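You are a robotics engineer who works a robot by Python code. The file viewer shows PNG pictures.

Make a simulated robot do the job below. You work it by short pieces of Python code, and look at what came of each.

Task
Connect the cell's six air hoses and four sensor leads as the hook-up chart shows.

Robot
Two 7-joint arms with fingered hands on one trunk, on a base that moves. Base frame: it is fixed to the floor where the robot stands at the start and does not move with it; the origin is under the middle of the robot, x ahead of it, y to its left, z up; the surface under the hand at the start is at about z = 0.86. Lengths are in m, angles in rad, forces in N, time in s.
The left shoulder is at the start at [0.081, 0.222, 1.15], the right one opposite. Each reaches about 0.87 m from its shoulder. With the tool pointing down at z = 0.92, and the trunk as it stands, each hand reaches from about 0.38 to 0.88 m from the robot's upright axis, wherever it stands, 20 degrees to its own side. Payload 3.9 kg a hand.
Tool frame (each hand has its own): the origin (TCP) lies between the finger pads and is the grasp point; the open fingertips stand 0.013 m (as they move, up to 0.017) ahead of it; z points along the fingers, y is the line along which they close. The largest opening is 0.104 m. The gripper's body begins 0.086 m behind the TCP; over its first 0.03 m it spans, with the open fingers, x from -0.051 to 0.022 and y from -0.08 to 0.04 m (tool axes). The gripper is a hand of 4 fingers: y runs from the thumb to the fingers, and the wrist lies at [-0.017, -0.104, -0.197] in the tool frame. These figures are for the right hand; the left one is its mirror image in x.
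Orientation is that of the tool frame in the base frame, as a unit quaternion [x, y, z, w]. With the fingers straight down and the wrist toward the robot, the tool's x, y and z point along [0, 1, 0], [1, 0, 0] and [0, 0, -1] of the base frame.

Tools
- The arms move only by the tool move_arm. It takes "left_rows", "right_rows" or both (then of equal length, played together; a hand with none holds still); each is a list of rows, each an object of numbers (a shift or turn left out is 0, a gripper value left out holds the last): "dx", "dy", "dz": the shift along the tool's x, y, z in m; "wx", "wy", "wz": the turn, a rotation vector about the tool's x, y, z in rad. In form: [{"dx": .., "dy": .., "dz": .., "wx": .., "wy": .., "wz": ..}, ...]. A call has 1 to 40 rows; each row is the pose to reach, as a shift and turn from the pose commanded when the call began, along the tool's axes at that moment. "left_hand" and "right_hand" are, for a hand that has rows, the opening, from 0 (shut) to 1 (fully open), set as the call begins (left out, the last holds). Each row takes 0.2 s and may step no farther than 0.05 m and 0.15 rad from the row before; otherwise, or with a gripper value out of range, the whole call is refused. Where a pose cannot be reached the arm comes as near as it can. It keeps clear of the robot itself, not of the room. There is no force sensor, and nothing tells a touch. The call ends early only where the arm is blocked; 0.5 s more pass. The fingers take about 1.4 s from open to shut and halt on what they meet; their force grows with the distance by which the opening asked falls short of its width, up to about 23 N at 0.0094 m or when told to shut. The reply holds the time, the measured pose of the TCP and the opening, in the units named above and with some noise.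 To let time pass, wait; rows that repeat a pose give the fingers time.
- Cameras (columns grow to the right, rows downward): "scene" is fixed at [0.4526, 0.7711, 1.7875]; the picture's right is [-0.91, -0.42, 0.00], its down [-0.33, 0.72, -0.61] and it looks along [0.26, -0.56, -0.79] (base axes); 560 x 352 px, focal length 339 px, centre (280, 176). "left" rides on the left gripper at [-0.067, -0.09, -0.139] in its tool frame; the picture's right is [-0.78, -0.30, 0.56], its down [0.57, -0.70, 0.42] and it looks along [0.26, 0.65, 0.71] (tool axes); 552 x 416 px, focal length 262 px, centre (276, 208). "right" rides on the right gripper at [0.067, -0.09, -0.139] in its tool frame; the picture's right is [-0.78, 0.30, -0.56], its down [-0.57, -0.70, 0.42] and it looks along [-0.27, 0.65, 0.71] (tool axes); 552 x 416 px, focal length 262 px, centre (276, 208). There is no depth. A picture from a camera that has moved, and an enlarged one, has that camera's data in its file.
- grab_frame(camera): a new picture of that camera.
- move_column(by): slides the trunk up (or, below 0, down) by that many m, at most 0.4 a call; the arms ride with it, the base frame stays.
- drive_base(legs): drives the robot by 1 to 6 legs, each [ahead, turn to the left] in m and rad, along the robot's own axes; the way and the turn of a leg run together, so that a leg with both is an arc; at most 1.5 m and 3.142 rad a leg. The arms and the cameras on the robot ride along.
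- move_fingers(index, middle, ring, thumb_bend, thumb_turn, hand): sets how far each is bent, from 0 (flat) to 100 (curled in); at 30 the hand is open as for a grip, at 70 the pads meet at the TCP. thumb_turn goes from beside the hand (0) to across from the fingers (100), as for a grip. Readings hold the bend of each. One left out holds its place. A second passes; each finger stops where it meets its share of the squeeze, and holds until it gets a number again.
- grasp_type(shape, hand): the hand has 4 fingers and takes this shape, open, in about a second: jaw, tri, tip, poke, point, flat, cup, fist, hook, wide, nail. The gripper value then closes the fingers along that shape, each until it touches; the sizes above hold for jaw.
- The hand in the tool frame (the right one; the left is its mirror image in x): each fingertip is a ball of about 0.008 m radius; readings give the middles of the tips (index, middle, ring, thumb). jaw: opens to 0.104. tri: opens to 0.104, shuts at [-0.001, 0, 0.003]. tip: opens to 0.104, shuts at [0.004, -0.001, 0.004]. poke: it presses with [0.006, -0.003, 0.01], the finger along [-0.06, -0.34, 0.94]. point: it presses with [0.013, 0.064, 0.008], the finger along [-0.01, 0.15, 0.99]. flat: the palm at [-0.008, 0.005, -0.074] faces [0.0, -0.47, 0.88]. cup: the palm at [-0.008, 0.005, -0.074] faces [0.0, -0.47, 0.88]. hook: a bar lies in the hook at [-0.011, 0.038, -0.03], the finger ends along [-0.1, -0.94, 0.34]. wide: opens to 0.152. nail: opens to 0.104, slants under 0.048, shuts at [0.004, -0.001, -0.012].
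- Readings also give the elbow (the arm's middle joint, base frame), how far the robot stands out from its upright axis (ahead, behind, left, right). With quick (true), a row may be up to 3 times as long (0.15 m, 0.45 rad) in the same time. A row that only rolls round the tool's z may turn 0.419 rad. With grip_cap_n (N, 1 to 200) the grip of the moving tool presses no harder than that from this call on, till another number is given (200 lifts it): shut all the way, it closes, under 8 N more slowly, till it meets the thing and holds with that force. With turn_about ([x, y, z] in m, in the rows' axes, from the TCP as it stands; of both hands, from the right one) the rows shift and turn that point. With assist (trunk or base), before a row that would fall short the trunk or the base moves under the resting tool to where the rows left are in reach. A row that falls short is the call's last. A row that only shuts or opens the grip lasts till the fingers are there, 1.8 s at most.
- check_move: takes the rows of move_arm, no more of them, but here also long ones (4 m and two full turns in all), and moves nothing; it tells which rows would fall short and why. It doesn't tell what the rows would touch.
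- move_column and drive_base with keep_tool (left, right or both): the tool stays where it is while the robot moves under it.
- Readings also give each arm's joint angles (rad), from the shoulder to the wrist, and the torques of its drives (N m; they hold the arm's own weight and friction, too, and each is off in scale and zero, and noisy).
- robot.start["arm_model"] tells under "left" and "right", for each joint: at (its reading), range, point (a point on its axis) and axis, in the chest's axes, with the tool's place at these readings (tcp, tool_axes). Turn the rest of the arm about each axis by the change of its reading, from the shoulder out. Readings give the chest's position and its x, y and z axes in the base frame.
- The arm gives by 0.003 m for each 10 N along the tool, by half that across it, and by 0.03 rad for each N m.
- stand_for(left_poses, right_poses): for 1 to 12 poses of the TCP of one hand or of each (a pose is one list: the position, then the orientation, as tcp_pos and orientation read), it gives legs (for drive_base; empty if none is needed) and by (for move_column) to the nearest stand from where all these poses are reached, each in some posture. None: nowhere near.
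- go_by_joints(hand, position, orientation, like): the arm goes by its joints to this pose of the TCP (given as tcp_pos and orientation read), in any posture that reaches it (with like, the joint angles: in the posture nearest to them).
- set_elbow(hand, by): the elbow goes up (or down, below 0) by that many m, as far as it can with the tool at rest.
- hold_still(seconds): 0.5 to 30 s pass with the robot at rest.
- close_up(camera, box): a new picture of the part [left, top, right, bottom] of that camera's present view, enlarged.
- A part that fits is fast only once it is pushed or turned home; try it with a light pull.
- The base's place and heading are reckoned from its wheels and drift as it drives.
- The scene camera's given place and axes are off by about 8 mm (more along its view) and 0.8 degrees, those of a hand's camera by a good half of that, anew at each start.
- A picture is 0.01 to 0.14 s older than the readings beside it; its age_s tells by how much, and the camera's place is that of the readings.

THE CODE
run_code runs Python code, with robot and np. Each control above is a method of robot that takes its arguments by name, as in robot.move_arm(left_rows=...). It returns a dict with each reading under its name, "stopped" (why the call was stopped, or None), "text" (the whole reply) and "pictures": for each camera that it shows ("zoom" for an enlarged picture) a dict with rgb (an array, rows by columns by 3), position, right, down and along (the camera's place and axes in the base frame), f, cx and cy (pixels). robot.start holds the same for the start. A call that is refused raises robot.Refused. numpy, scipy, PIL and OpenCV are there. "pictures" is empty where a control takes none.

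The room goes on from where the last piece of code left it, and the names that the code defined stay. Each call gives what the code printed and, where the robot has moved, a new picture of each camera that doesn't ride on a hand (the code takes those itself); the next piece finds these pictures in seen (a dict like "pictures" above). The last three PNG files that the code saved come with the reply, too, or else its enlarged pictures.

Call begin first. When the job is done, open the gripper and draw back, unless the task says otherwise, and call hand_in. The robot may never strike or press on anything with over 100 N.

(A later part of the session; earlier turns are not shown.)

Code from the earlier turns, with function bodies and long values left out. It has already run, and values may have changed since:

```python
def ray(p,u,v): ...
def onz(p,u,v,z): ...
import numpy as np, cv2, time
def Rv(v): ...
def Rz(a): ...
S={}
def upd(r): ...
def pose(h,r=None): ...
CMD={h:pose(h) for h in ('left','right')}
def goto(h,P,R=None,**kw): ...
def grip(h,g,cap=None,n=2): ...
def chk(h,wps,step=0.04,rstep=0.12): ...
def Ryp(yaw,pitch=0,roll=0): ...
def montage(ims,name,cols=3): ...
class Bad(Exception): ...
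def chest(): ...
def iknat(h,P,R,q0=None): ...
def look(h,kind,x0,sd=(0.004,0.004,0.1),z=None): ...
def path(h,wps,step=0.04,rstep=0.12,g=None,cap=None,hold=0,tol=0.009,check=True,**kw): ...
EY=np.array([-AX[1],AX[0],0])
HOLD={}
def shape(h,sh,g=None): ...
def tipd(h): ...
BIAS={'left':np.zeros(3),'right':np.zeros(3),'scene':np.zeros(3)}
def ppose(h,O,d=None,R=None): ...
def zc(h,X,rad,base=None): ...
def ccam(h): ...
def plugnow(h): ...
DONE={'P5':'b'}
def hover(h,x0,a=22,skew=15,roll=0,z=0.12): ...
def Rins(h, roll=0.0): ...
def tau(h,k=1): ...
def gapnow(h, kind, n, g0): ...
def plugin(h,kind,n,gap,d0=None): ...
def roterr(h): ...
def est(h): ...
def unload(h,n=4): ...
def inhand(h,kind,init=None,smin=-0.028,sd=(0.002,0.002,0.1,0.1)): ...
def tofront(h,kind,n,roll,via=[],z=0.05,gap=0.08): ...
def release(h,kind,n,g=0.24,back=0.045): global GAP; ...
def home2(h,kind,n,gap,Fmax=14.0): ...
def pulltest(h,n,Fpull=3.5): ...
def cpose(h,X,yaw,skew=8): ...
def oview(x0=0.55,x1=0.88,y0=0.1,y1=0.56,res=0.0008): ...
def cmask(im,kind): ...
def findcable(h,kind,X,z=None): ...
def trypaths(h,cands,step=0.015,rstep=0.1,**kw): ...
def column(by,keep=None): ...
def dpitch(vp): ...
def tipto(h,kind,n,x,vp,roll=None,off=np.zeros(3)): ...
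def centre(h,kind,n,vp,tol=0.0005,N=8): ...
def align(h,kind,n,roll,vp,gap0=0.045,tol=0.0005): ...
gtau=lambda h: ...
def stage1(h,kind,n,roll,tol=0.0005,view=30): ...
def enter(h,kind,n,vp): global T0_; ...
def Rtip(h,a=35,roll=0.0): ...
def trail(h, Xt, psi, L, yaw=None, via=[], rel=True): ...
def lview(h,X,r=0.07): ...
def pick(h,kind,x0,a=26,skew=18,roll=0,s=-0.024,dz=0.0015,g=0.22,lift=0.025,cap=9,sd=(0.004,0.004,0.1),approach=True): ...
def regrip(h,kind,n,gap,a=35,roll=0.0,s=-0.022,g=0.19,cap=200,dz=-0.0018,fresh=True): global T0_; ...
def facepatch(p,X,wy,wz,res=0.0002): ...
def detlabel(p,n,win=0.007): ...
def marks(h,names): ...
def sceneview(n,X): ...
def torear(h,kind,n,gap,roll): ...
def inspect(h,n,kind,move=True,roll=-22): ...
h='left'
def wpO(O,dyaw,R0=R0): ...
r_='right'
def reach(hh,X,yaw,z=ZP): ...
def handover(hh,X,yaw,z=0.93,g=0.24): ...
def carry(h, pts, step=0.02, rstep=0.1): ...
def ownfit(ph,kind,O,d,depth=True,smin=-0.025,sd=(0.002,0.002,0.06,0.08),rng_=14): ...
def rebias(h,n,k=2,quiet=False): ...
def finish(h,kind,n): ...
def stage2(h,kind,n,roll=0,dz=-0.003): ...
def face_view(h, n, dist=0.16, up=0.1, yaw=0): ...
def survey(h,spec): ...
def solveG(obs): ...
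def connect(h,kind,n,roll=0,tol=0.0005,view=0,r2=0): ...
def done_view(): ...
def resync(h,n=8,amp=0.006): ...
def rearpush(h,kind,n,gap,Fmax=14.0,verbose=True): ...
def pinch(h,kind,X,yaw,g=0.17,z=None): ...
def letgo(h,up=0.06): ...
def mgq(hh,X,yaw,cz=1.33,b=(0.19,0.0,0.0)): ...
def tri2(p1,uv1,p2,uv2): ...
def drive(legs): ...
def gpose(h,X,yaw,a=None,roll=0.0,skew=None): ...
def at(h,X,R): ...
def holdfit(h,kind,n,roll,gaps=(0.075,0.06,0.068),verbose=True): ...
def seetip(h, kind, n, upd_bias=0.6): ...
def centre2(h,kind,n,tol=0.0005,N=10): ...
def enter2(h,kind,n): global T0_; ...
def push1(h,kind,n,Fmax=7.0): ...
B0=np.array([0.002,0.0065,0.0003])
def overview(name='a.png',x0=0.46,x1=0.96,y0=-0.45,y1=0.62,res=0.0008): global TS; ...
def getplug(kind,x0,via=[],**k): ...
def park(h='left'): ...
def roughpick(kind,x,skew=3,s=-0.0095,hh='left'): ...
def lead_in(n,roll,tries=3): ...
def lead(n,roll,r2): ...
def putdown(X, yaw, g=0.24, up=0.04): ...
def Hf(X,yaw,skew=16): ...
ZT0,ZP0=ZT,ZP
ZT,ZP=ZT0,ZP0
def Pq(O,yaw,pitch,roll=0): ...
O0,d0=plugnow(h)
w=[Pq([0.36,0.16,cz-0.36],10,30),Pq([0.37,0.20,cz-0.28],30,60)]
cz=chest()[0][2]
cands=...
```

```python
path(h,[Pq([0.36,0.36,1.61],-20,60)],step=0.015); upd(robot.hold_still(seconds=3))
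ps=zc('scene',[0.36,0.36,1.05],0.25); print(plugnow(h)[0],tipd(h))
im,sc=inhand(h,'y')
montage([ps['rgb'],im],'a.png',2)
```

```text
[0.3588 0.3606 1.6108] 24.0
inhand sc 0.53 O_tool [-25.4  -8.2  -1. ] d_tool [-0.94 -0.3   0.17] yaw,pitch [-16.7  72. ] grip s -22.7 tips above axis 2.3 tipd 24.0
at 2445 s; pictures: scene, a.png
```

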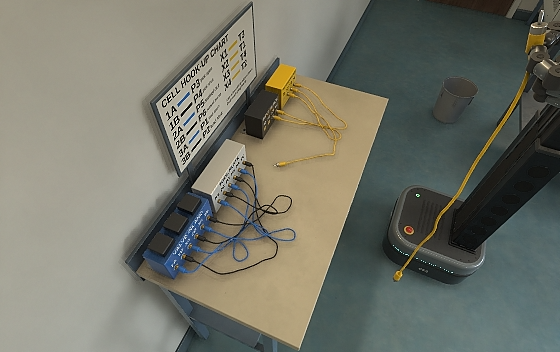

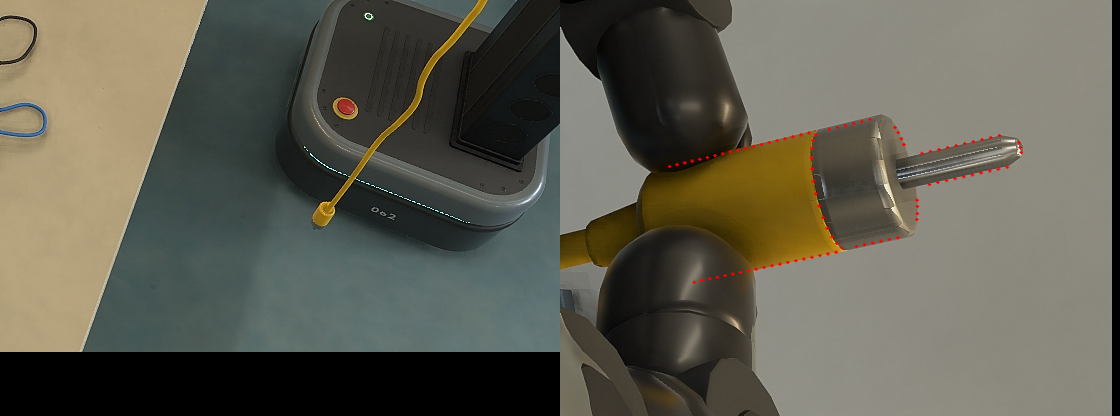

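```python
O,d=plugnow(h); rear=O-0.039*d; o,r=ray(ps,315,229); t=((rear[:2]-o[:2])@r[:2])/(r[:2]@r[:2]); tipz=(o+t*r); print(rear,tipz); HL=rear[2]-tipz[2]; print(HL)
if tipz[2]>0.91:
    drive([[0.168,0]]); upd(robot.hold_still(seconds=3)); print(plugnow(h)[0],CMD[r_][0])
```

```text
[0.3436 0.3659 1.5763] [0.3139 0.3764 1.0128]
0.5634979771970072
None [0.2046, -0.3831, -0.004] [0.386, 0.243, 0.8, 0.653]
[0.5178 0.3623 1.6141] [ 0.5243 -0.9781  1.183 ]
at 2452 s; pictures: scene
```

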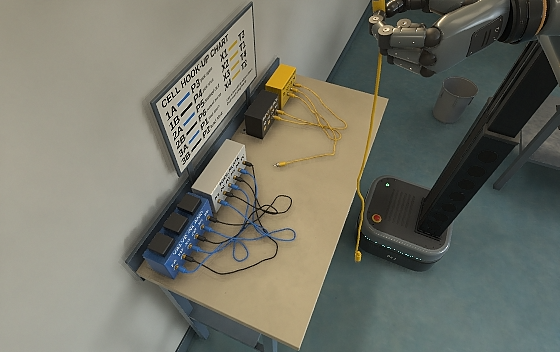

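```python
def Prear(X,yaw,pitch,roll=0):
    R=Rz(np.radians(yaw))@Rv(-EY*np.radians(pitch))@Rins(h,roll); return ppose(h,np.array(X)+0.039*(R@HOLD[h][1]),None,R)
w1=[Prear([0.60,0.26,1.53],-30,70),Prear([0.60,0.135,1.48],-45,65)]
w2=[Prear([0.61,0.115,1.435],-45,65),Prear([0.66,0.0,1.414],-50,60),Prear([0.72,-0.12,1.357],-55,52),Prear([0.75,-0.20,1.285],-55,45),Prear([0.74,-0.18,1.15],-45,32)]
print(chk(h,w1+w2,0.045,0.14)[:250])
```

```text
left hand would fall short: row 12, 13, 14, 15, 16, 17, 18, 19, 20, 21, 22, 23, 24 (row 12: joint 1, 4 at its end (1 is at the shoulder); short by 0.021 m and 0.017 rad; another posture of the arm reaches the last pose; with assist the robot looks fo
at 2454 s; pictures: scene
```

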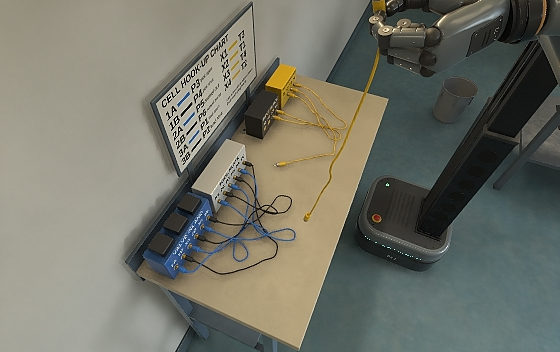

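```python
upd(robot.hold_still(seconds=20))
C={}
C['a']=[Prear([0.60,0.26,1.53],-30,70),Prear([0.60,0.15,1.48],-30,60),Prear([0.61,0.135,1.435],-30,55),Prear([0.695,0.03,1.414],-35,45),Prear([0.76,-0.07,1.355],-40,32),Prear([0.77,-0.13,1.24],-40,20),Prear([0.75,-0.13,1.10],-30,12)]
C['b']=[Prear([0.60,0.26,1.53],-20,65),Prear([0.60,0.15,1.48],-20,50),Prear([0.61,0.135,1.435],-20,42),Prear([0.695,0.03,1.414],-25,30),Prear([0.76,-0.07,1.355],-35,18),Prear([0.77,-0.13,1.24],-35,12),Prear([0.75,-0.13,1.10],-30,10)]
C['c']=[Prear([0.60,0.26,1.53],-50,70),Prear([0.60,0.15,1.48],-70,60),Prear([0.61,0.135,1.435],-75,55),Prear([0.695,0.03,1.414],-80,45),Prear([0.76,-0.07,1.355],-80,32),Prear([0.77,-0.13,1.24],-65,20),Prear([0.75,-0.13,1.10],-40,12)]
for k,w in C.items(): print(k,chk(h,w,0.045,0.14)[:170].replace('\n',' '))
print(S['left_joint angles'])
```

```text
a every row is in reach left fingertips at the last pose, as now bent (base frame): [[0.763, -0.135, 1.111], [0.729, -0.138, 1.144], [0.708, -0.136, 1.144], [0.751, -0.156,
b every row is in reach left fingertips at the last pose, as now bent (base frame): [[0.764, -0.136, 1.111], [0.73, -0.138, 1.144], [0.71, -0.136, 1.145], [0.752, -0.156, 1
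c every row is in reach left fingertips at the last pose, as now bent (base frame): [[0.763, -0.138, 1.111], [0.729, -0.135, 1.144], [0.709, -0.129, 1.144], [0.748, -0.156,
[-0.75, 1.026, 1.484, 1.836, 1.422, -1.04, 1.667]
at 2476 s; pictures: scene
```

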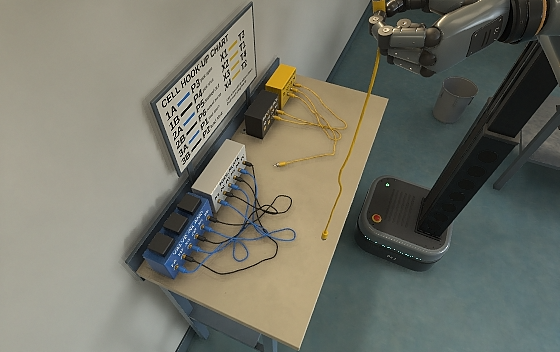

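```python
def lowplug(z=None):
    O,d=plugnow(h); rear=O-0.039*d; X=rear-[0,0,0.555]
    p=zc('scene',X,0.16); im=np.asarray(p['rgb']).astype(np.uint8); m=cmask(im,'y').astype(np.uint8)
    dt=cv2.distanceTransform(m,cv2.DIST_L2,3); v,u=np.unravel_index(dt.argmax(),dt.shape)
    return (onz(p,u,v,X[2])-X)[:2],dt.max(),im
for i in range(6):
    e,r,im=lowplug(); print(S['clock'],e.round(3),round(float(r),1)); upd(robot.hold_still(seconds=0.5))
montage([im],'a.png',1)
```

```text
2476.2 [-0.022 -0.015] 12.3
2479.1 [-0.013 -0.015] 12.4
2479.7 [-0.009 -0.021] 12.4
2480.3 [-0.015 -0.019] 12.4
2480.9 [-0.011 -0.019] 12.4
2481.4 [-0.011 -0.019] 12.4
at 2482 s; pictures: scene, a.png
```

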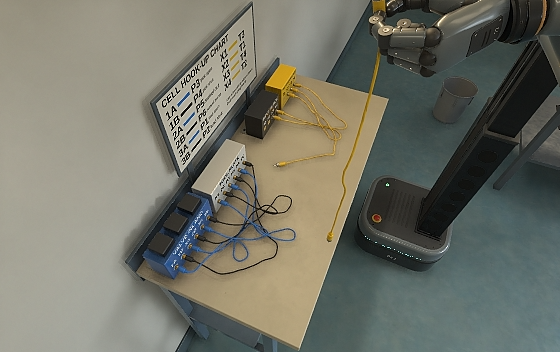

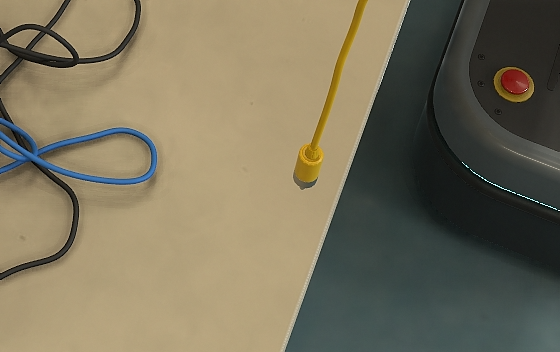

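```python
path(h,[Prear([0.61,0.27,1.55],-30,70),Prear([0.615,0.16,1.53],-30,62)],step=0.006); upd(robot.hold_still(seconds=4))
e,r,i1=lowplug(); print(e)
path(h,[Prear([0.615,0.155,1.485],-30,60)],step=0.005); upd(robot.hold_still(seconds=1))
e,r,i2=lowplug(); print(e)
montage([i1,i2,zc('scene',[0.605,0.15,0.88],0.04)['rgb']],'a.png',3)
```

```text
[-0.0335  0.0083]
[ 0.0092 -0.0322]
at 2499 s; pictures: scene, a.png
```

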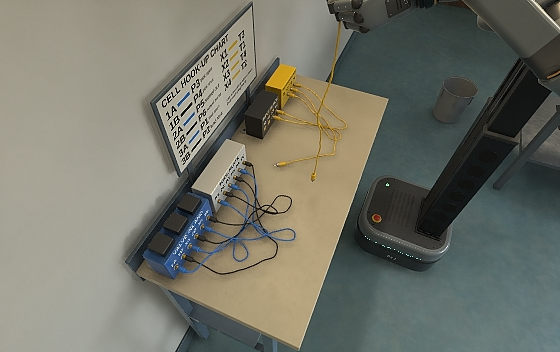

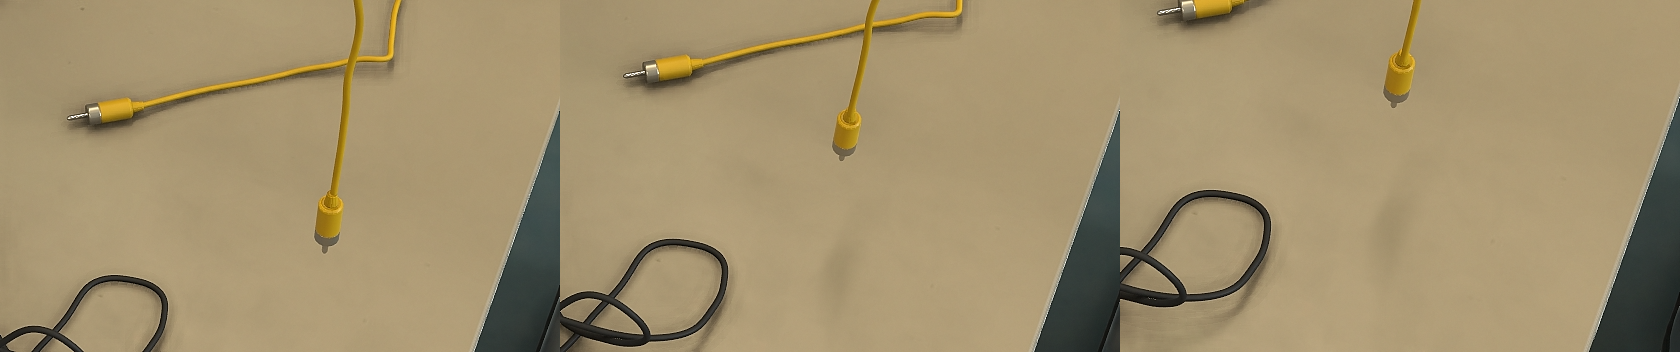

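```python
upd(robot.hold_still(seconds=6))
path(h,[Prear([0.612,0.15,1.42],-30,56)],step=0.005); upd(robot.hold_still(seconds=1)); i1=zc('scene',[0.605,0.15,0.88],0.04)['rgb']
path(h,[Prear([0.62,0.135,1.405],-30,54)],step=0.005); i2=zc('scene',[0.605,0.15,0.88],0.04)['rgb']
path(h,[Prear([0.69,0.035,1.385],-35,45),Prear([0.75,-0.075,1.33],-40,32)],step=0.008); i3=zc('scene',[0.605,0.15,0.88],0.04)['rgb']
montage([i1,i2,i3],'a.png',3)
```

```text
at 2520 s; pictures: scene, a.png
```

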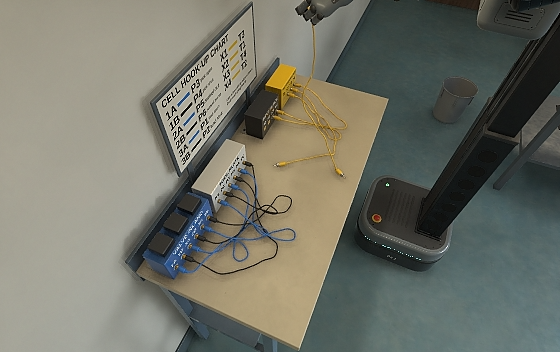

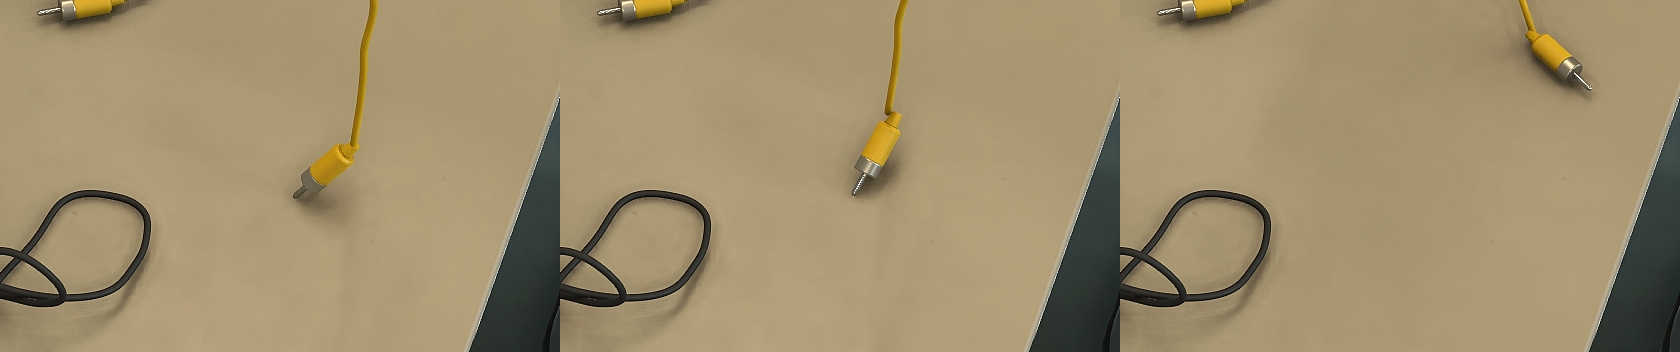

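```python
w=[Prear([0.765,-0.19,1.26],-50,24),Prear([0.76,-0.29,1.14],-65,14),Prear([0.745,-0.32,1.02],-75,5)]
print(chk(h,w,0.045,0.14)[:120]); path(h,w,step=0.01)
column(1.34-chest()[0][2],keep='left'); resync(h); resync(h,6)
im,sc=inhand(h,'y'); montage([im,ccam(h)['rgb']],'b.png',2)
overview(y0=-0.45,y1=0.25,x0=0.44,res=0.0007)
```

```text
left hand would fall short: row 5, 6, 7, 8, 9, 10, 11 (row 5: joint 1, 2, 7 at its end (1 is at the shoulder); short by 
Traceback (most recent call last):
  File "code246", line 2, in <module>
    print(chk(h,w,0.045,0.14)[:120]); path(h,w,step=0.01)
                                      ~~~~^^^^^^^^^^^^^^^
  File "code33", line 13, in path
    if 'every row' not in c: raise Bad('unreach: '+c[:300])
                             ^^^^^^^^^^^^^^^^^^^^^^^^^^^^^^
Bad: unreach: left hand would fall short: row 17, 18, 19, 20, 21, 22, 23, 24, 25, 26, 27, 28, 29, 30, 31, 32, 33, 34, 35, 36, 37, 38, 39, 40 (row 17: joint 1, 2 at its end (1 is at the shoulder); short by 0.011 m and 0.017 rad; another posture of the arm reaches the last pose; with assist the robot looks for a pl
at 2522 s; pictures: scene
```

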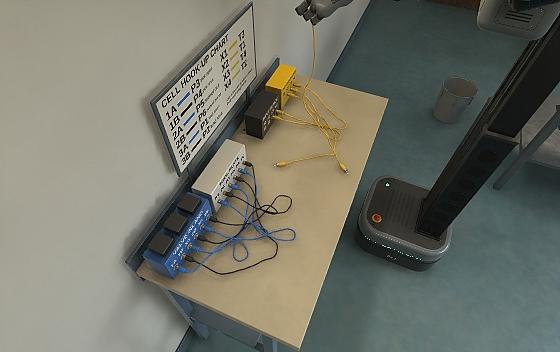

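```python
print(S['left_joint angles'],S['left_elbow'])
r=upd(robot.set_elbow(hand='left',by=-0.3)); print(r['stopped'],S['left_joint angles'],S['left_elbow'],(pose(h)[0]-CMD[h][0]).round(4),tipd(h))
print(chk(h,w,0.045,0.14)[:160])
```

```text
[-0.483, 2.147, 0.279, 2.386, 0.803, -0.923, 2.883] [0.331, 0.0852, 1.6148]
None [-1.025, 2.046, 0.827, 2.349, 0.766, -1.019, 2.793] [0.3288, 0.1026, 1.5829] [-0.0036 -0.0004 -0.0012] 13.4
left hand would fall short: row 5, 6, 7, 8, 9, 10, 11 (row 5: joint 1, 2, 7 at its end (1 is at the shoulder); short by 0.022 m and 0.035 rad; another posture o
at 2526 s; pictures: scene
```

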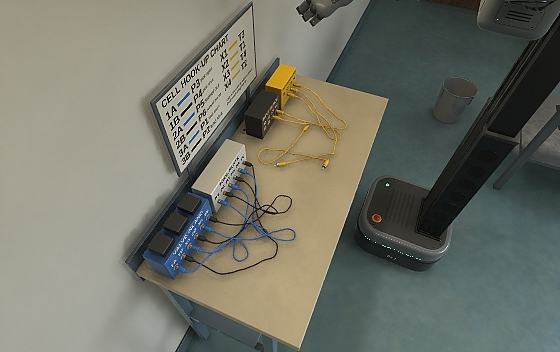

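```python
overview(y0=-0.45,y1=0.30,x0=0.44,res=0.0006)
montage([zc('scene',[0.70,0.02,ZP],0.12)['rgb']],'b.png',1)
```

```text
at 2526 s; pictures: a.png, b.png
```

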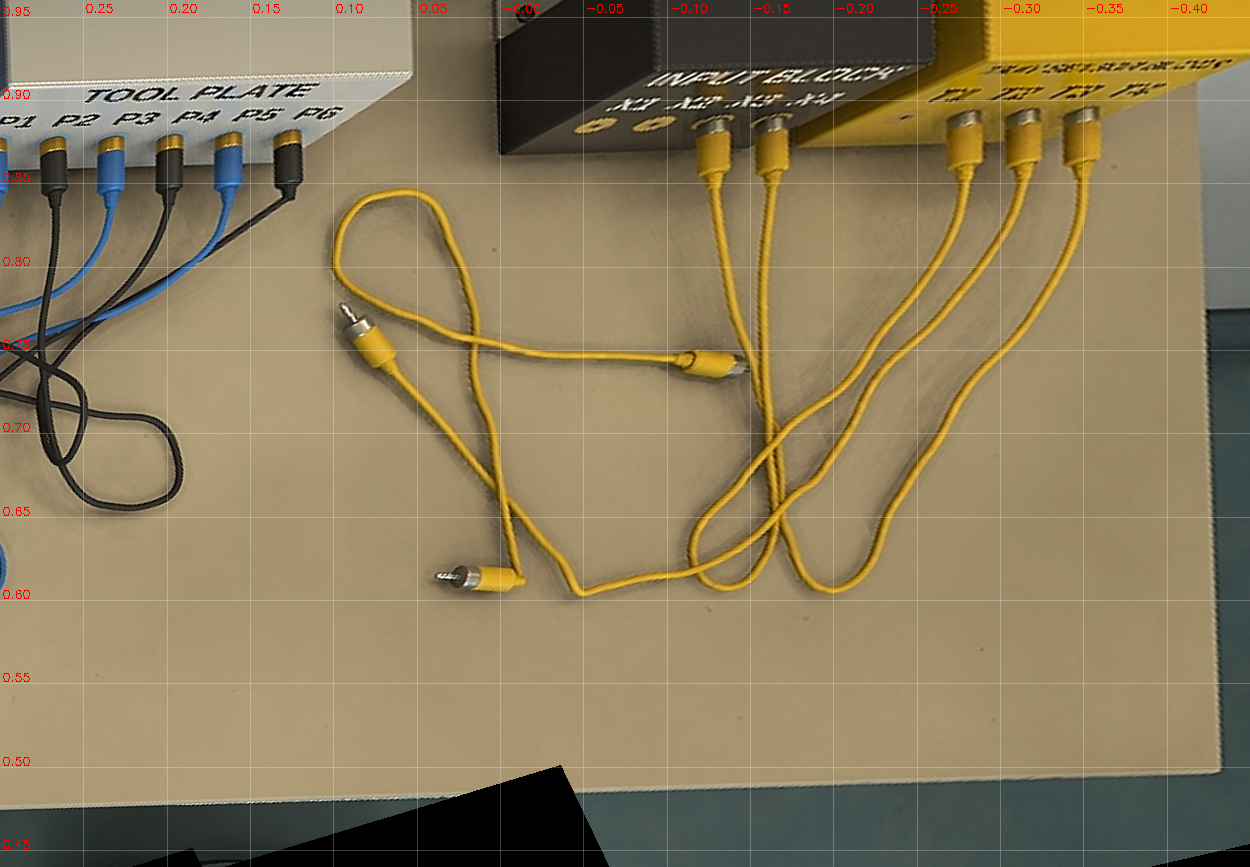

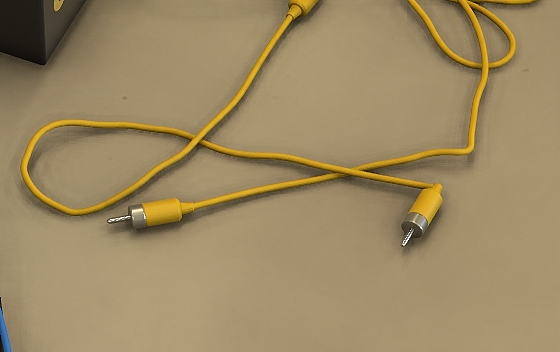

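```python
grip(h,0.24,cap=200,n=3)
cands=[[(np.array([0.70,0.05,1.25]),Ryp(-20,10)),(np.array([0.60,0.15,1.10]),Ryp(0,0))],
       [(np.array([0.68,0.10,1.33]),CMD[h][1]),(np.array([0.58,0.22,1.15]),Ryp(0,0))]]
wp=trypaths(h,cands,step=0.03); print(S['left_joint angles'],S['left_elbow'])
column(1.34-chest()[0][2],keep='left'); print(S['left_joint angles'],S['left_elbow'])
park(); print(S['left_joint angles'],S['left_elbow'])
```

```text
[-0.824, 1.349, 0.26, 1.984, 1.122, -0.496, 0.236] [0.1772, 0.1158, 1.4404]
[-1.025, 1.3, 0.796, 2.138, 1.388, -0.805, 0.133] [0.1519, 0.1077, 1.3383]
[-0.892, 0.48, 0.702, 2.251, 0.583, -1.098, 0.557] [0.0523, -0.0344, 1.1789]
at 2539 s; pictures: scene
```

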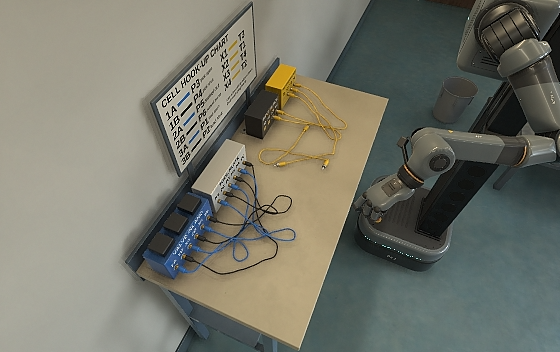

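```python
shape(h,'nail',0.26); BIAS[h]=B0.copy()
path(h,[(np.array([0.66,0.02,1.01]),Ryp(0,0))],step=0.04); resync(h); resync(h,6)
obs=survey(h,[('X1',0.13,0.06,5,-25),('X3',0.14,0.07,-10,-10),('T1',0.14,0.07,-10,-25),('X2',0.16,0.08,0,-60)])
c,x=solveG(obs); BIAS[h]=BIAS[h]-np.r_[x[:2],0]; B0=BIAS[h].copy(); print(B0)
x0=np.array([0.742,-0.13,np.radians(-97)])
path(h,[hover(h,x0,a=26,skew=16,z=0.10),hover(h,x0,a=26,skew=16,z=0.05)],step=0.03,hold=1)
x,sc,im=look(h,'y',x0,(0.006,0.006,0.12)); print(x,np.degrees(x[2]),sc); montage([im,ccam(h)['rgb']],'a.png',2)
```

```text
resync [-1.5 -1.2  2.2] [1.4 1.2 1.7] [ 0.17 -0.13  0.  ]
resync [-0.3 -0.9 -1.7] [1.1 0.9 0.7] [-0.02 -0.02 -0.  ]
X1 5; X3 7; T1 8; X2 8; 
G [-2.  -0.2  0.1] deg -0.68 rms 1.00 28
[0.004  0.0067 0.0003]
[ 0.7421 -0.1257 -1.7067] -97.78936886156394 0.4795023404624314
at 2565 s; pictures: scene, a.png
```

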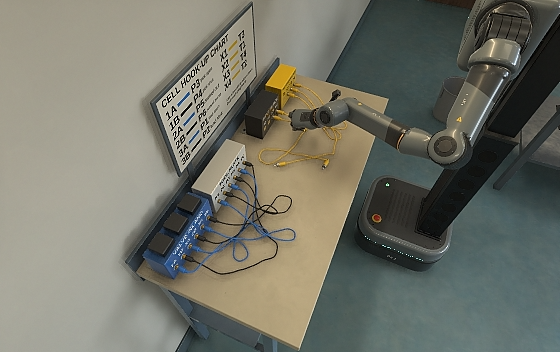

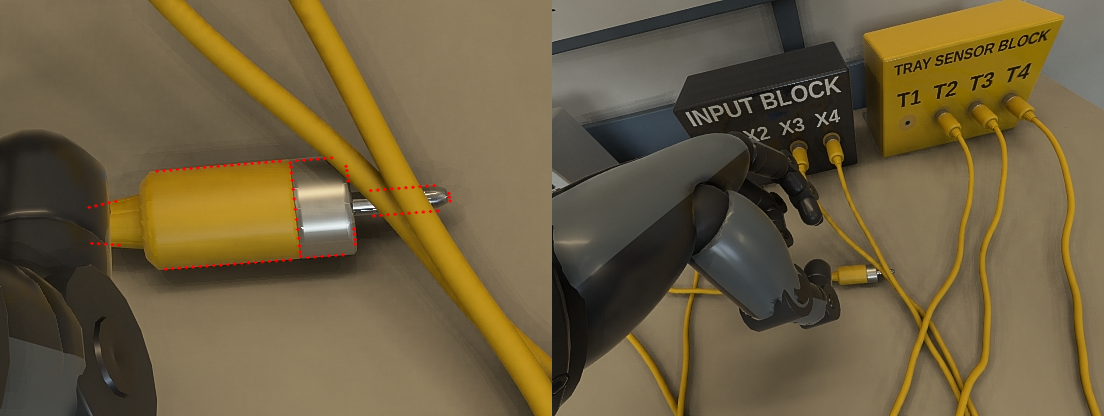

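```python
path(h,[cpose(h,[0.745,-0.02,ZP+0.07],np.radians(-93))],step=0.03)
ims=pinch(h,'y',[0.746,-0.058],np.radians(-93))
R=CMD[h][1]
path(h,[at(h,[0.74,0.008,ZP+0.012],R)],step=0.006); letgo(h,0.05)
x0=np.array([0.737,-0.062,np.radians(-95)])
path(h,[hover(h,x0,a=26,skew=16,z=0.05)],step=0.03,hold=1)
x,sc,im=look(h,'y',x0,(0.01,0.01,0.15)); print(x,np.degrees(x[2]),sc); montage([im,ccam(h)['rgb']],'a.png',2)
```

```text
cable [ 0.7485 -0.0581] -91.5
  tips [-0.5  1.1]
  tipd 15.2
[ 0.7207 -0.0582 -1.8209] -104.33127001608301 0.5626800180621147
at 2581 s; pictures: scene, a.png
```

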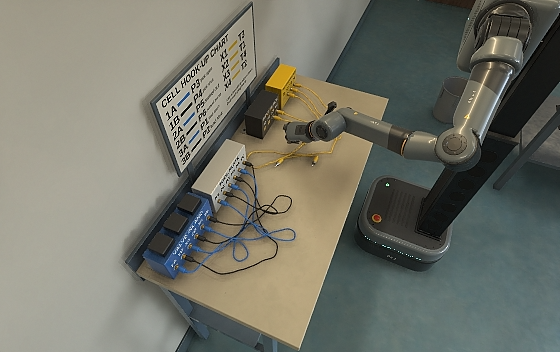

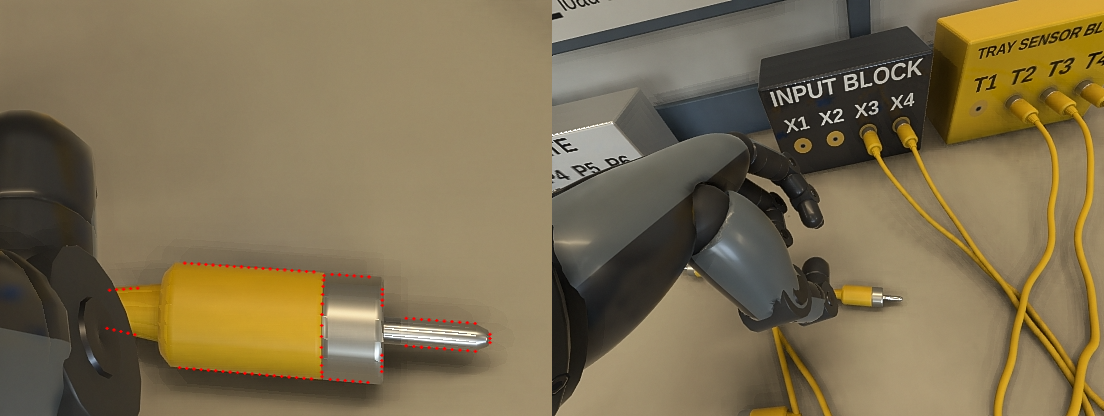

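```python
try:
    ims=pick(h,'y',x,skew=16,s=-0.0245)
    O0,d0=plugnow(h)
    carry(h,[([O0[0],O0[1],0.96],-104),([0.71,-0.14,0.98],-55),([0.725,-0.205,0.97],-12)],step=0.015)
    column(1.32-chest()[0][2],keep='left'); resync(h,6)
    im,sc=inhand(h,'y')
    tofront(h,'y','T1',-22,z=0.025,gap=0.085)
    overview('b.png',y0=-0.45,y1=0.35,x0=0.44)
    montage([ims[1],im,ccam(h)['rgb']],'a.png',3)
except Bad as e: print('BAD',e)
```

```text
seen [ 0.7189 -0.0581] -104.3 sc 0.54
  down [-0.3  0.   2. ] [3.7 0.2]
  closed 25.6 [4.  0.7]
inhand sc 0.48 O_tool [-23.8 -11.2   3.4] d_tool [-0.85 -0.37  0.37] yaw,pitch [-109.7    2.4] grip s -26.1 tips above axis 6.5 tipd 27.2
resync [0.7 2.1 0.9] [0.5 1.2 0.7] [-0.2   0.11 -0.17]
inhand sc 0.51 O_tool [-24.7 -11.5   1.8] d_tool [-0.88 -0.37  0.32] yaw,pitch [-11.9   5.7] grip s -25.4 tips above axis 5.4 tipd 24.7
at 2600 s; pictures: scene, b.png, a.png
```

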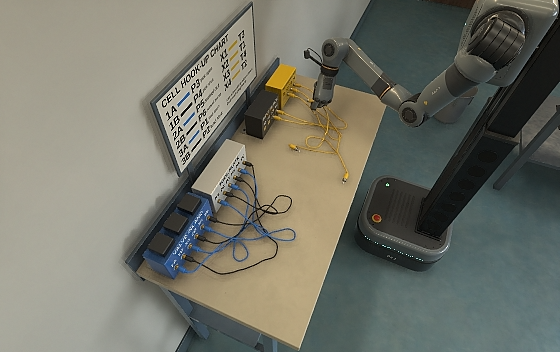

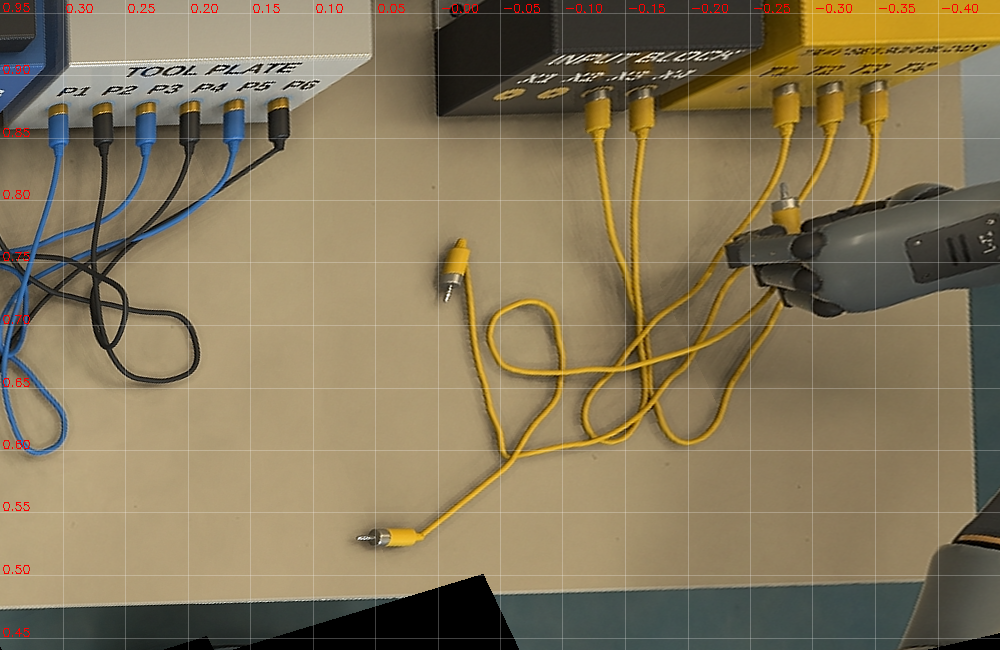

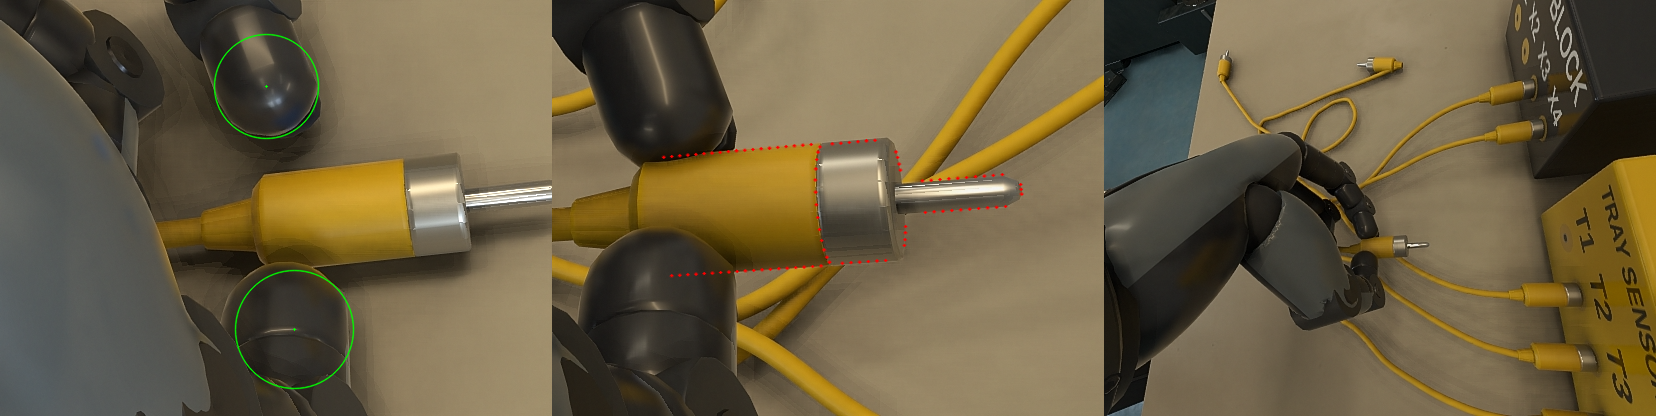

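```python
try:
    lead('T1',-22,-12)
except Bad as e:
    print('BAD',e)
```

```text
hf True bias [4.7 6.1 0.4] sc 0.46 0.44 own [-0.5  0. ] st [-0.2 -2.2] O [-24.7 -12.5   0.3] skew [ 0.1  0.  -0. ]
  hf True bias [4.4 6.7 0.4] sc 0.46 0.44 own [-0.1  2.3] st [0.2 0.2] O [-24.6 -12.4   0.4] skew [ 0.2  0.1 -0. ]
  hf True bias [4.2 6.2 0.2] sc 0.47 0.43 own [-0.1  1.9] st [ 0.3 -0. ] O [-24.8 -12.7  -0.1] skew [-0.6 -0.2  0.1]
   centre [-1.9  1.7 -1.8] 0.40 [ 0.5 -2.7]
   centre [-3.7 -0.9  1.2] 0.42 [ 0.2 -0.3]
   centre [-2.  -0.9  0.6] 0.40 [0.3 0.2]
   centre [-3.5  0.3  0. ] 0.42 [0.6 0.2]
  tip [ 1.1  0.1 -0.1] sc 0.40 hand [ 1.9  0.  -0.1] F [ 0.5  0.1 -0.6]
  tip [ 1.4 -0.   0.2] sc 0.38 hand [ 3.5  0.5 -0.3] F [ 1.5 -0.1 -0. ]
  tip [ 4.3 -0.2  0.8] sc 0.37 hand [4.3 0.1 0.5] F [ 2.9  0.1 -0.9]
  push1 [(-9.6, 2.9), (-8.2, 4.0), (-6.2, 4.4), (-4.5, 4.6), (-4.0, 6.3), (-2.0, 6.8), (-1.4, 8.6)] [ 8.6  0.7 -1.5]
  seen [11.5  0.   0.1] 0.28 False
bias [ 4.9  5.6 -0.8] 1 maxres 0.04
SEAT T1 [-4.4 -0.  -0.5] [-0.1  2.8] sc 0.48
bias [ 5.8  5.8 -0.3] 2 maxres 0.49
  tips off [ 0.6 -0.9  0.3]
  gripped 16.7 [-1.  -0.9 -0.9]
  gap/dir/F -4.5/(-1,4)/-1 -3.8/(-2,8)/2 -2.7/(-1,6)/6 -2.6/(-1,7)/8 -2.4/(-1,4)/10 -2.8/(-0,-2)/11 -3.4/(-1,5)/14 0.8/(-0,2)/10 0.8/(-0,1)/11 1.0/(-1,1)/14 1.5/(-2,5)/16 1.2/(-1,1)/16 F [16.1 -2.3 -0.4] sc 0.41
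pushed 1.2 True 17.8
bias [ 5.2  5.4 -0.4] 2 maxres 0.52
SEAT T1 [ 1.2 -0.2  1.8] [-1.5  8.8] sc 0.39
INSPECT T1 gap 0.01 dir [-0.5 -0. ] sc 0.36
at 2640 s; pictures: scene, a.png
```

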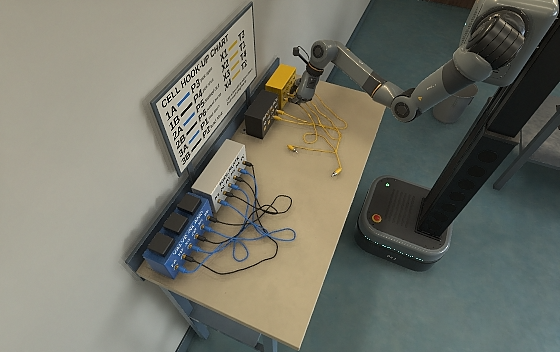

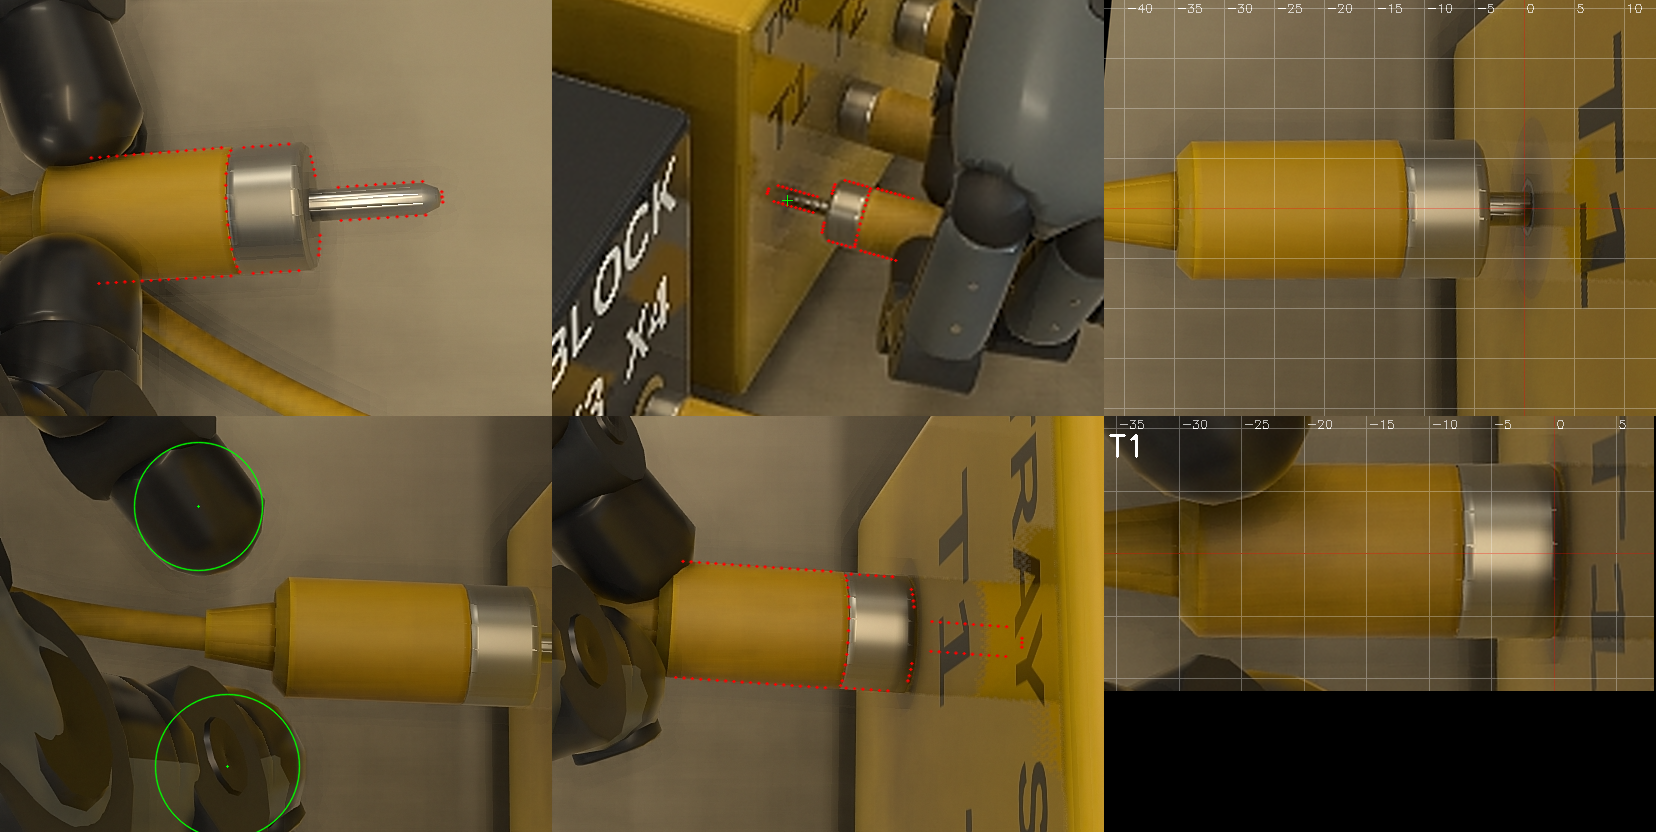

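```python
try:
    done_view()
except Bad as e:
    print('BAD',e)
print(DONE)
```

```text
{'P5': 'b', '2A': 'b', 'P4': 'k', '1B': 'k', 'P3': 'b', '1A': 'b', '2B': 'k', 'P6': 'k', '3A': 'b', '3B': 'k', 'P2': 'k', 'P1': 'b', 'X3': 'y', 'T4': 'y', 'T3': 'y', 'X4': 'y', 'T2': 'y', 'T1': 'y'}
at 2652 s; pictures: scene, a.png
```

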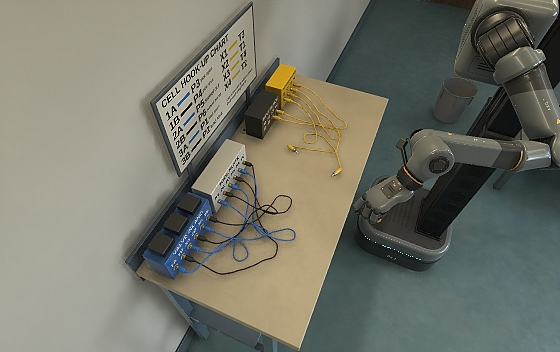

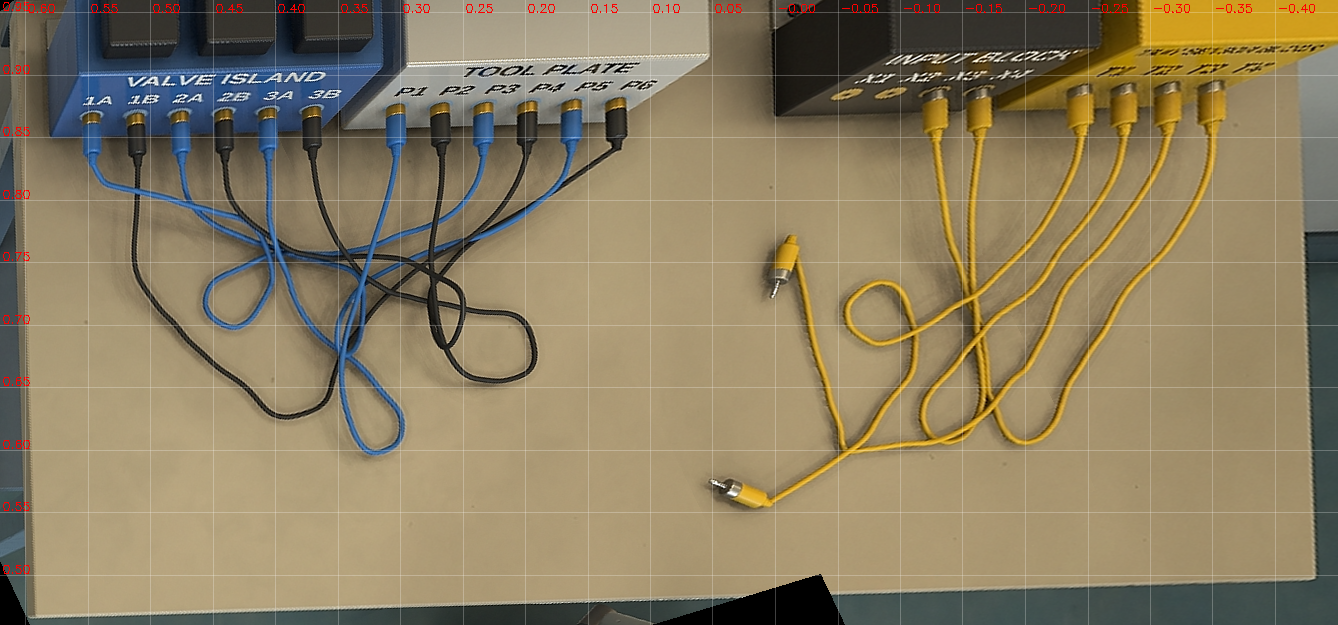

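```python
print(CMD[h][0], LAST['chest_pos'] if 'LAST' in globals() and 'chest_pos' in LAST else '')
overview('a.png',0.48,0.86,-0.2,0.12,0.0004)
```

```text
[0.42   0.2369 1.02  ]
at 2652 s; pictures: a.png
```

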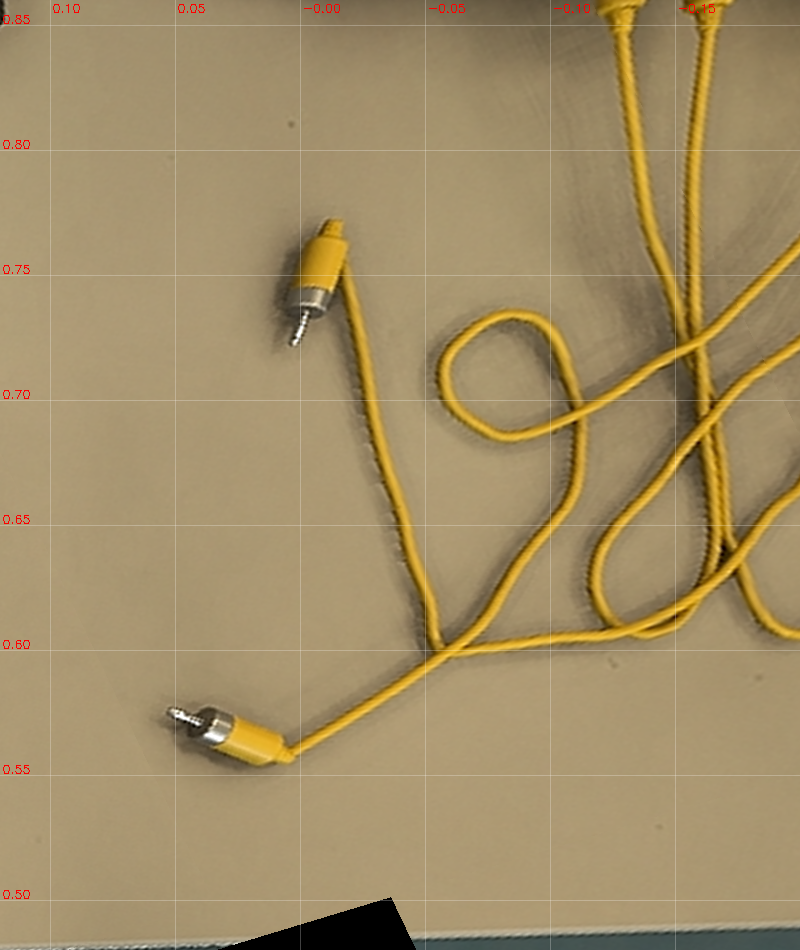

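```python
print({k:v for k,v in S.items() if 'chest' in k})
try:
    column(-0.02)
    ims=getplug('y',[0.5655,0.024,70],skew=16,s=-0.0245)
except Bad as e:
    print('BAD',e)
```

```text
{'chest position': [0.2022, -0.3824, 1.3197], 'chest axes': [[1.0, -0.0024, -0.0002], [0.0024, 1.0, 0.0002], [0.0002, -0.0002, 1.0]]}
BAD unreach: left hand would fall short: row 15, 16, 17, 18, 19 (row 15: the arm would meet the robot's body; short by 0.005 m and 0.052 rad; another posture of the arm reaches the last pose; with assist the robot looks for a place from which the rows are in reach)
left fingertips at the last pose, as now bent (
at 2653 s; pictures: scene
```

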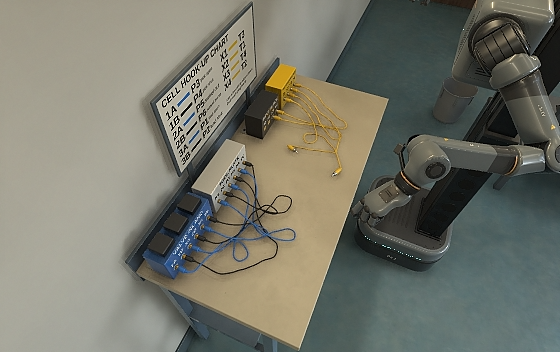

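```python
x0=[0.5655,0.024,np.radians(70)]
H=hover(h,x0,a=26,skew=16,z=0.10); G=gpose(h,[x0[0],x0[1],ZP],x0[2],a=np.radians(26),skew=np.radians(16))
print(S['left_joint angles'],S['left_elbow'])
print('direct',chk(h,[H,G])[:330])
for v in [(np.array([0.62,0.2,1.02]),Ryp(40,0)),(np.array([0.66,0.1,1.02]),Ryp(30,0)),(np.array([0.66,0.0,1.01]),Ryp(5,0))]:
    print(v[0],chk(h,[v,H,G],step=0.045,rstep=0.14)[:300])
print(H[0],G[0])
```

```text
[-0.873, 0.482, 0.745, 2.262, 0.614, -1.148, 0.538] [0.057, -0.0338, 1.1439]
direct left hand would fall short: row 15, 16, 17, 18, 19, 20, 21, 22 (row 15: the arm would meet the robot's body; short by 0.005 m and 0.052 rad; another posture of the arm reaches the last pose; with assist the robot looks for a place from which the rows are in reach)
left fingertips at the last pose, as now bent (base frame): [[0.5
[0.62 0.2  1.02] left hand would fall short: row 20, 21, 22, 23, 24, 25, 26 (row 20: the arm would meet the robot's body; short by 0.014 m and 0.14 rad; another posture of the arm reaches the last pose; with assist the robot looks for a place from which the rows are in reach)
left fingertips at the last pose, as now
[0.66 0.1  1.02] left hand would fall short: row 22, 23, 24, 25, 26, 27, 28, 29 (row 22: the arm would meet the robot's body; short by 0.006 m and 0.087 rad; another posture of the arm reaches the last pose; with assist the robot looks for a place from which the rows are in reach)
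left fingertips at the last pose, a
[0.66 0.   1.01] left hand would fall short: row 26, 27, 28, 29, 30, 31, 32, 33 (row 26: the arm would meet the robot's body; short by 0.007 m and 0.157 rad; another posture of the arm reaches the last pose; with assist the robot looks for a place from which the rows are in reach)
left fingertips at the last pose, a
[ 0.5509 -0.0086  0.9543] [0.5611 0.0196 0.8543]
at 2653 s; pictures: scene
```

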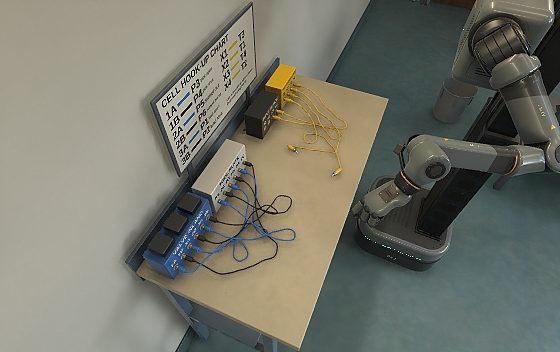

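```python
try:
    goto(h,np.array([0.60,0.14,1.02]),Ryp(50,0))
    print(S['left_joint angles'],S['left_elbow'])
    r=upd(robot.set_elbow(hand='left',by=0.08)); print(r['stopped'],S['left_joint angles'],S['left_elbow'])
    print(chk(h,[H,G])[:330])
except Bad as e: print('BAD',e)
```

```text
[-0.41, 0.742, 0.333, 2.238, 0.333, -1.497, 0.946] [0.1865, 0.0405, 1.1052]
None [-0.583, 1.023, 0.323, 2.251, 0.478, -1.356, 1.189] [0.173, 0.0862, 1.1794]
left hand would fall short: row 15, 16, 17, 18, 19, 20, 21, 22 (row 15: the arm would meet the robot's body; short by 0.01 m and 0.14 rad; another posture of the arm reaches the last pose; with assist the robot looks for a place from which the rows are in reach)
left fingertips at the last pose, as now bent (base frame): [[0.542
at 2656 s; pictures: scene
```

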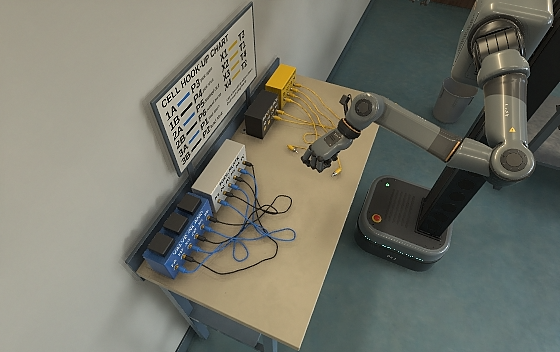

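```python
print(robot.start['arm_model']['left'] if False else [ (j['range']) for j in robot.start['arm_model']['left']['joints']] if 'joints' in robot.start['arm_model']['left'] else robot.start['arm_model']['left'].keys())
for i in range(3):
    column(0.03)
    t=chk(h,[H,G]); print(S['chest position'][2],S['trunk travel left (down, up)'],t[:220])
    if 'every row' in t: break
```

```text
dict_keys(['at', 'range', 'point', 'axis', 'slides', 'tcp', 'tool_axes'])
1.329 [-0.783, 0.157] left hand would fall short: row 15, 16, 17, 18, 19, 20, 21, 22 (row 15: the arm would meet the robot's body; short by 0.006 m and 0.087 rad; another posture of the arm reaches the last pose; with assist the robot looks f
1.3575 [-0.813, 0.127] left hand would fall short: row 16, 17, 18, 19, 20, 21 (row 16: the arm would meet the robot's body; short by 0.01 m and 0.122 rad; another posture of the arm reaches the last pose; with assist the robot looks for a plac
1.3906 [-0.843, 0.097] left hand would fall short: row 16, 17, 18, 19, 20 (row 16: the arm would meet the robot's body; short by 0.003 m and 0.035 rad; another posture of the arm reaches the last pose; with assist the robot looks for a place f
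at 2659 s; pictures: scene
```

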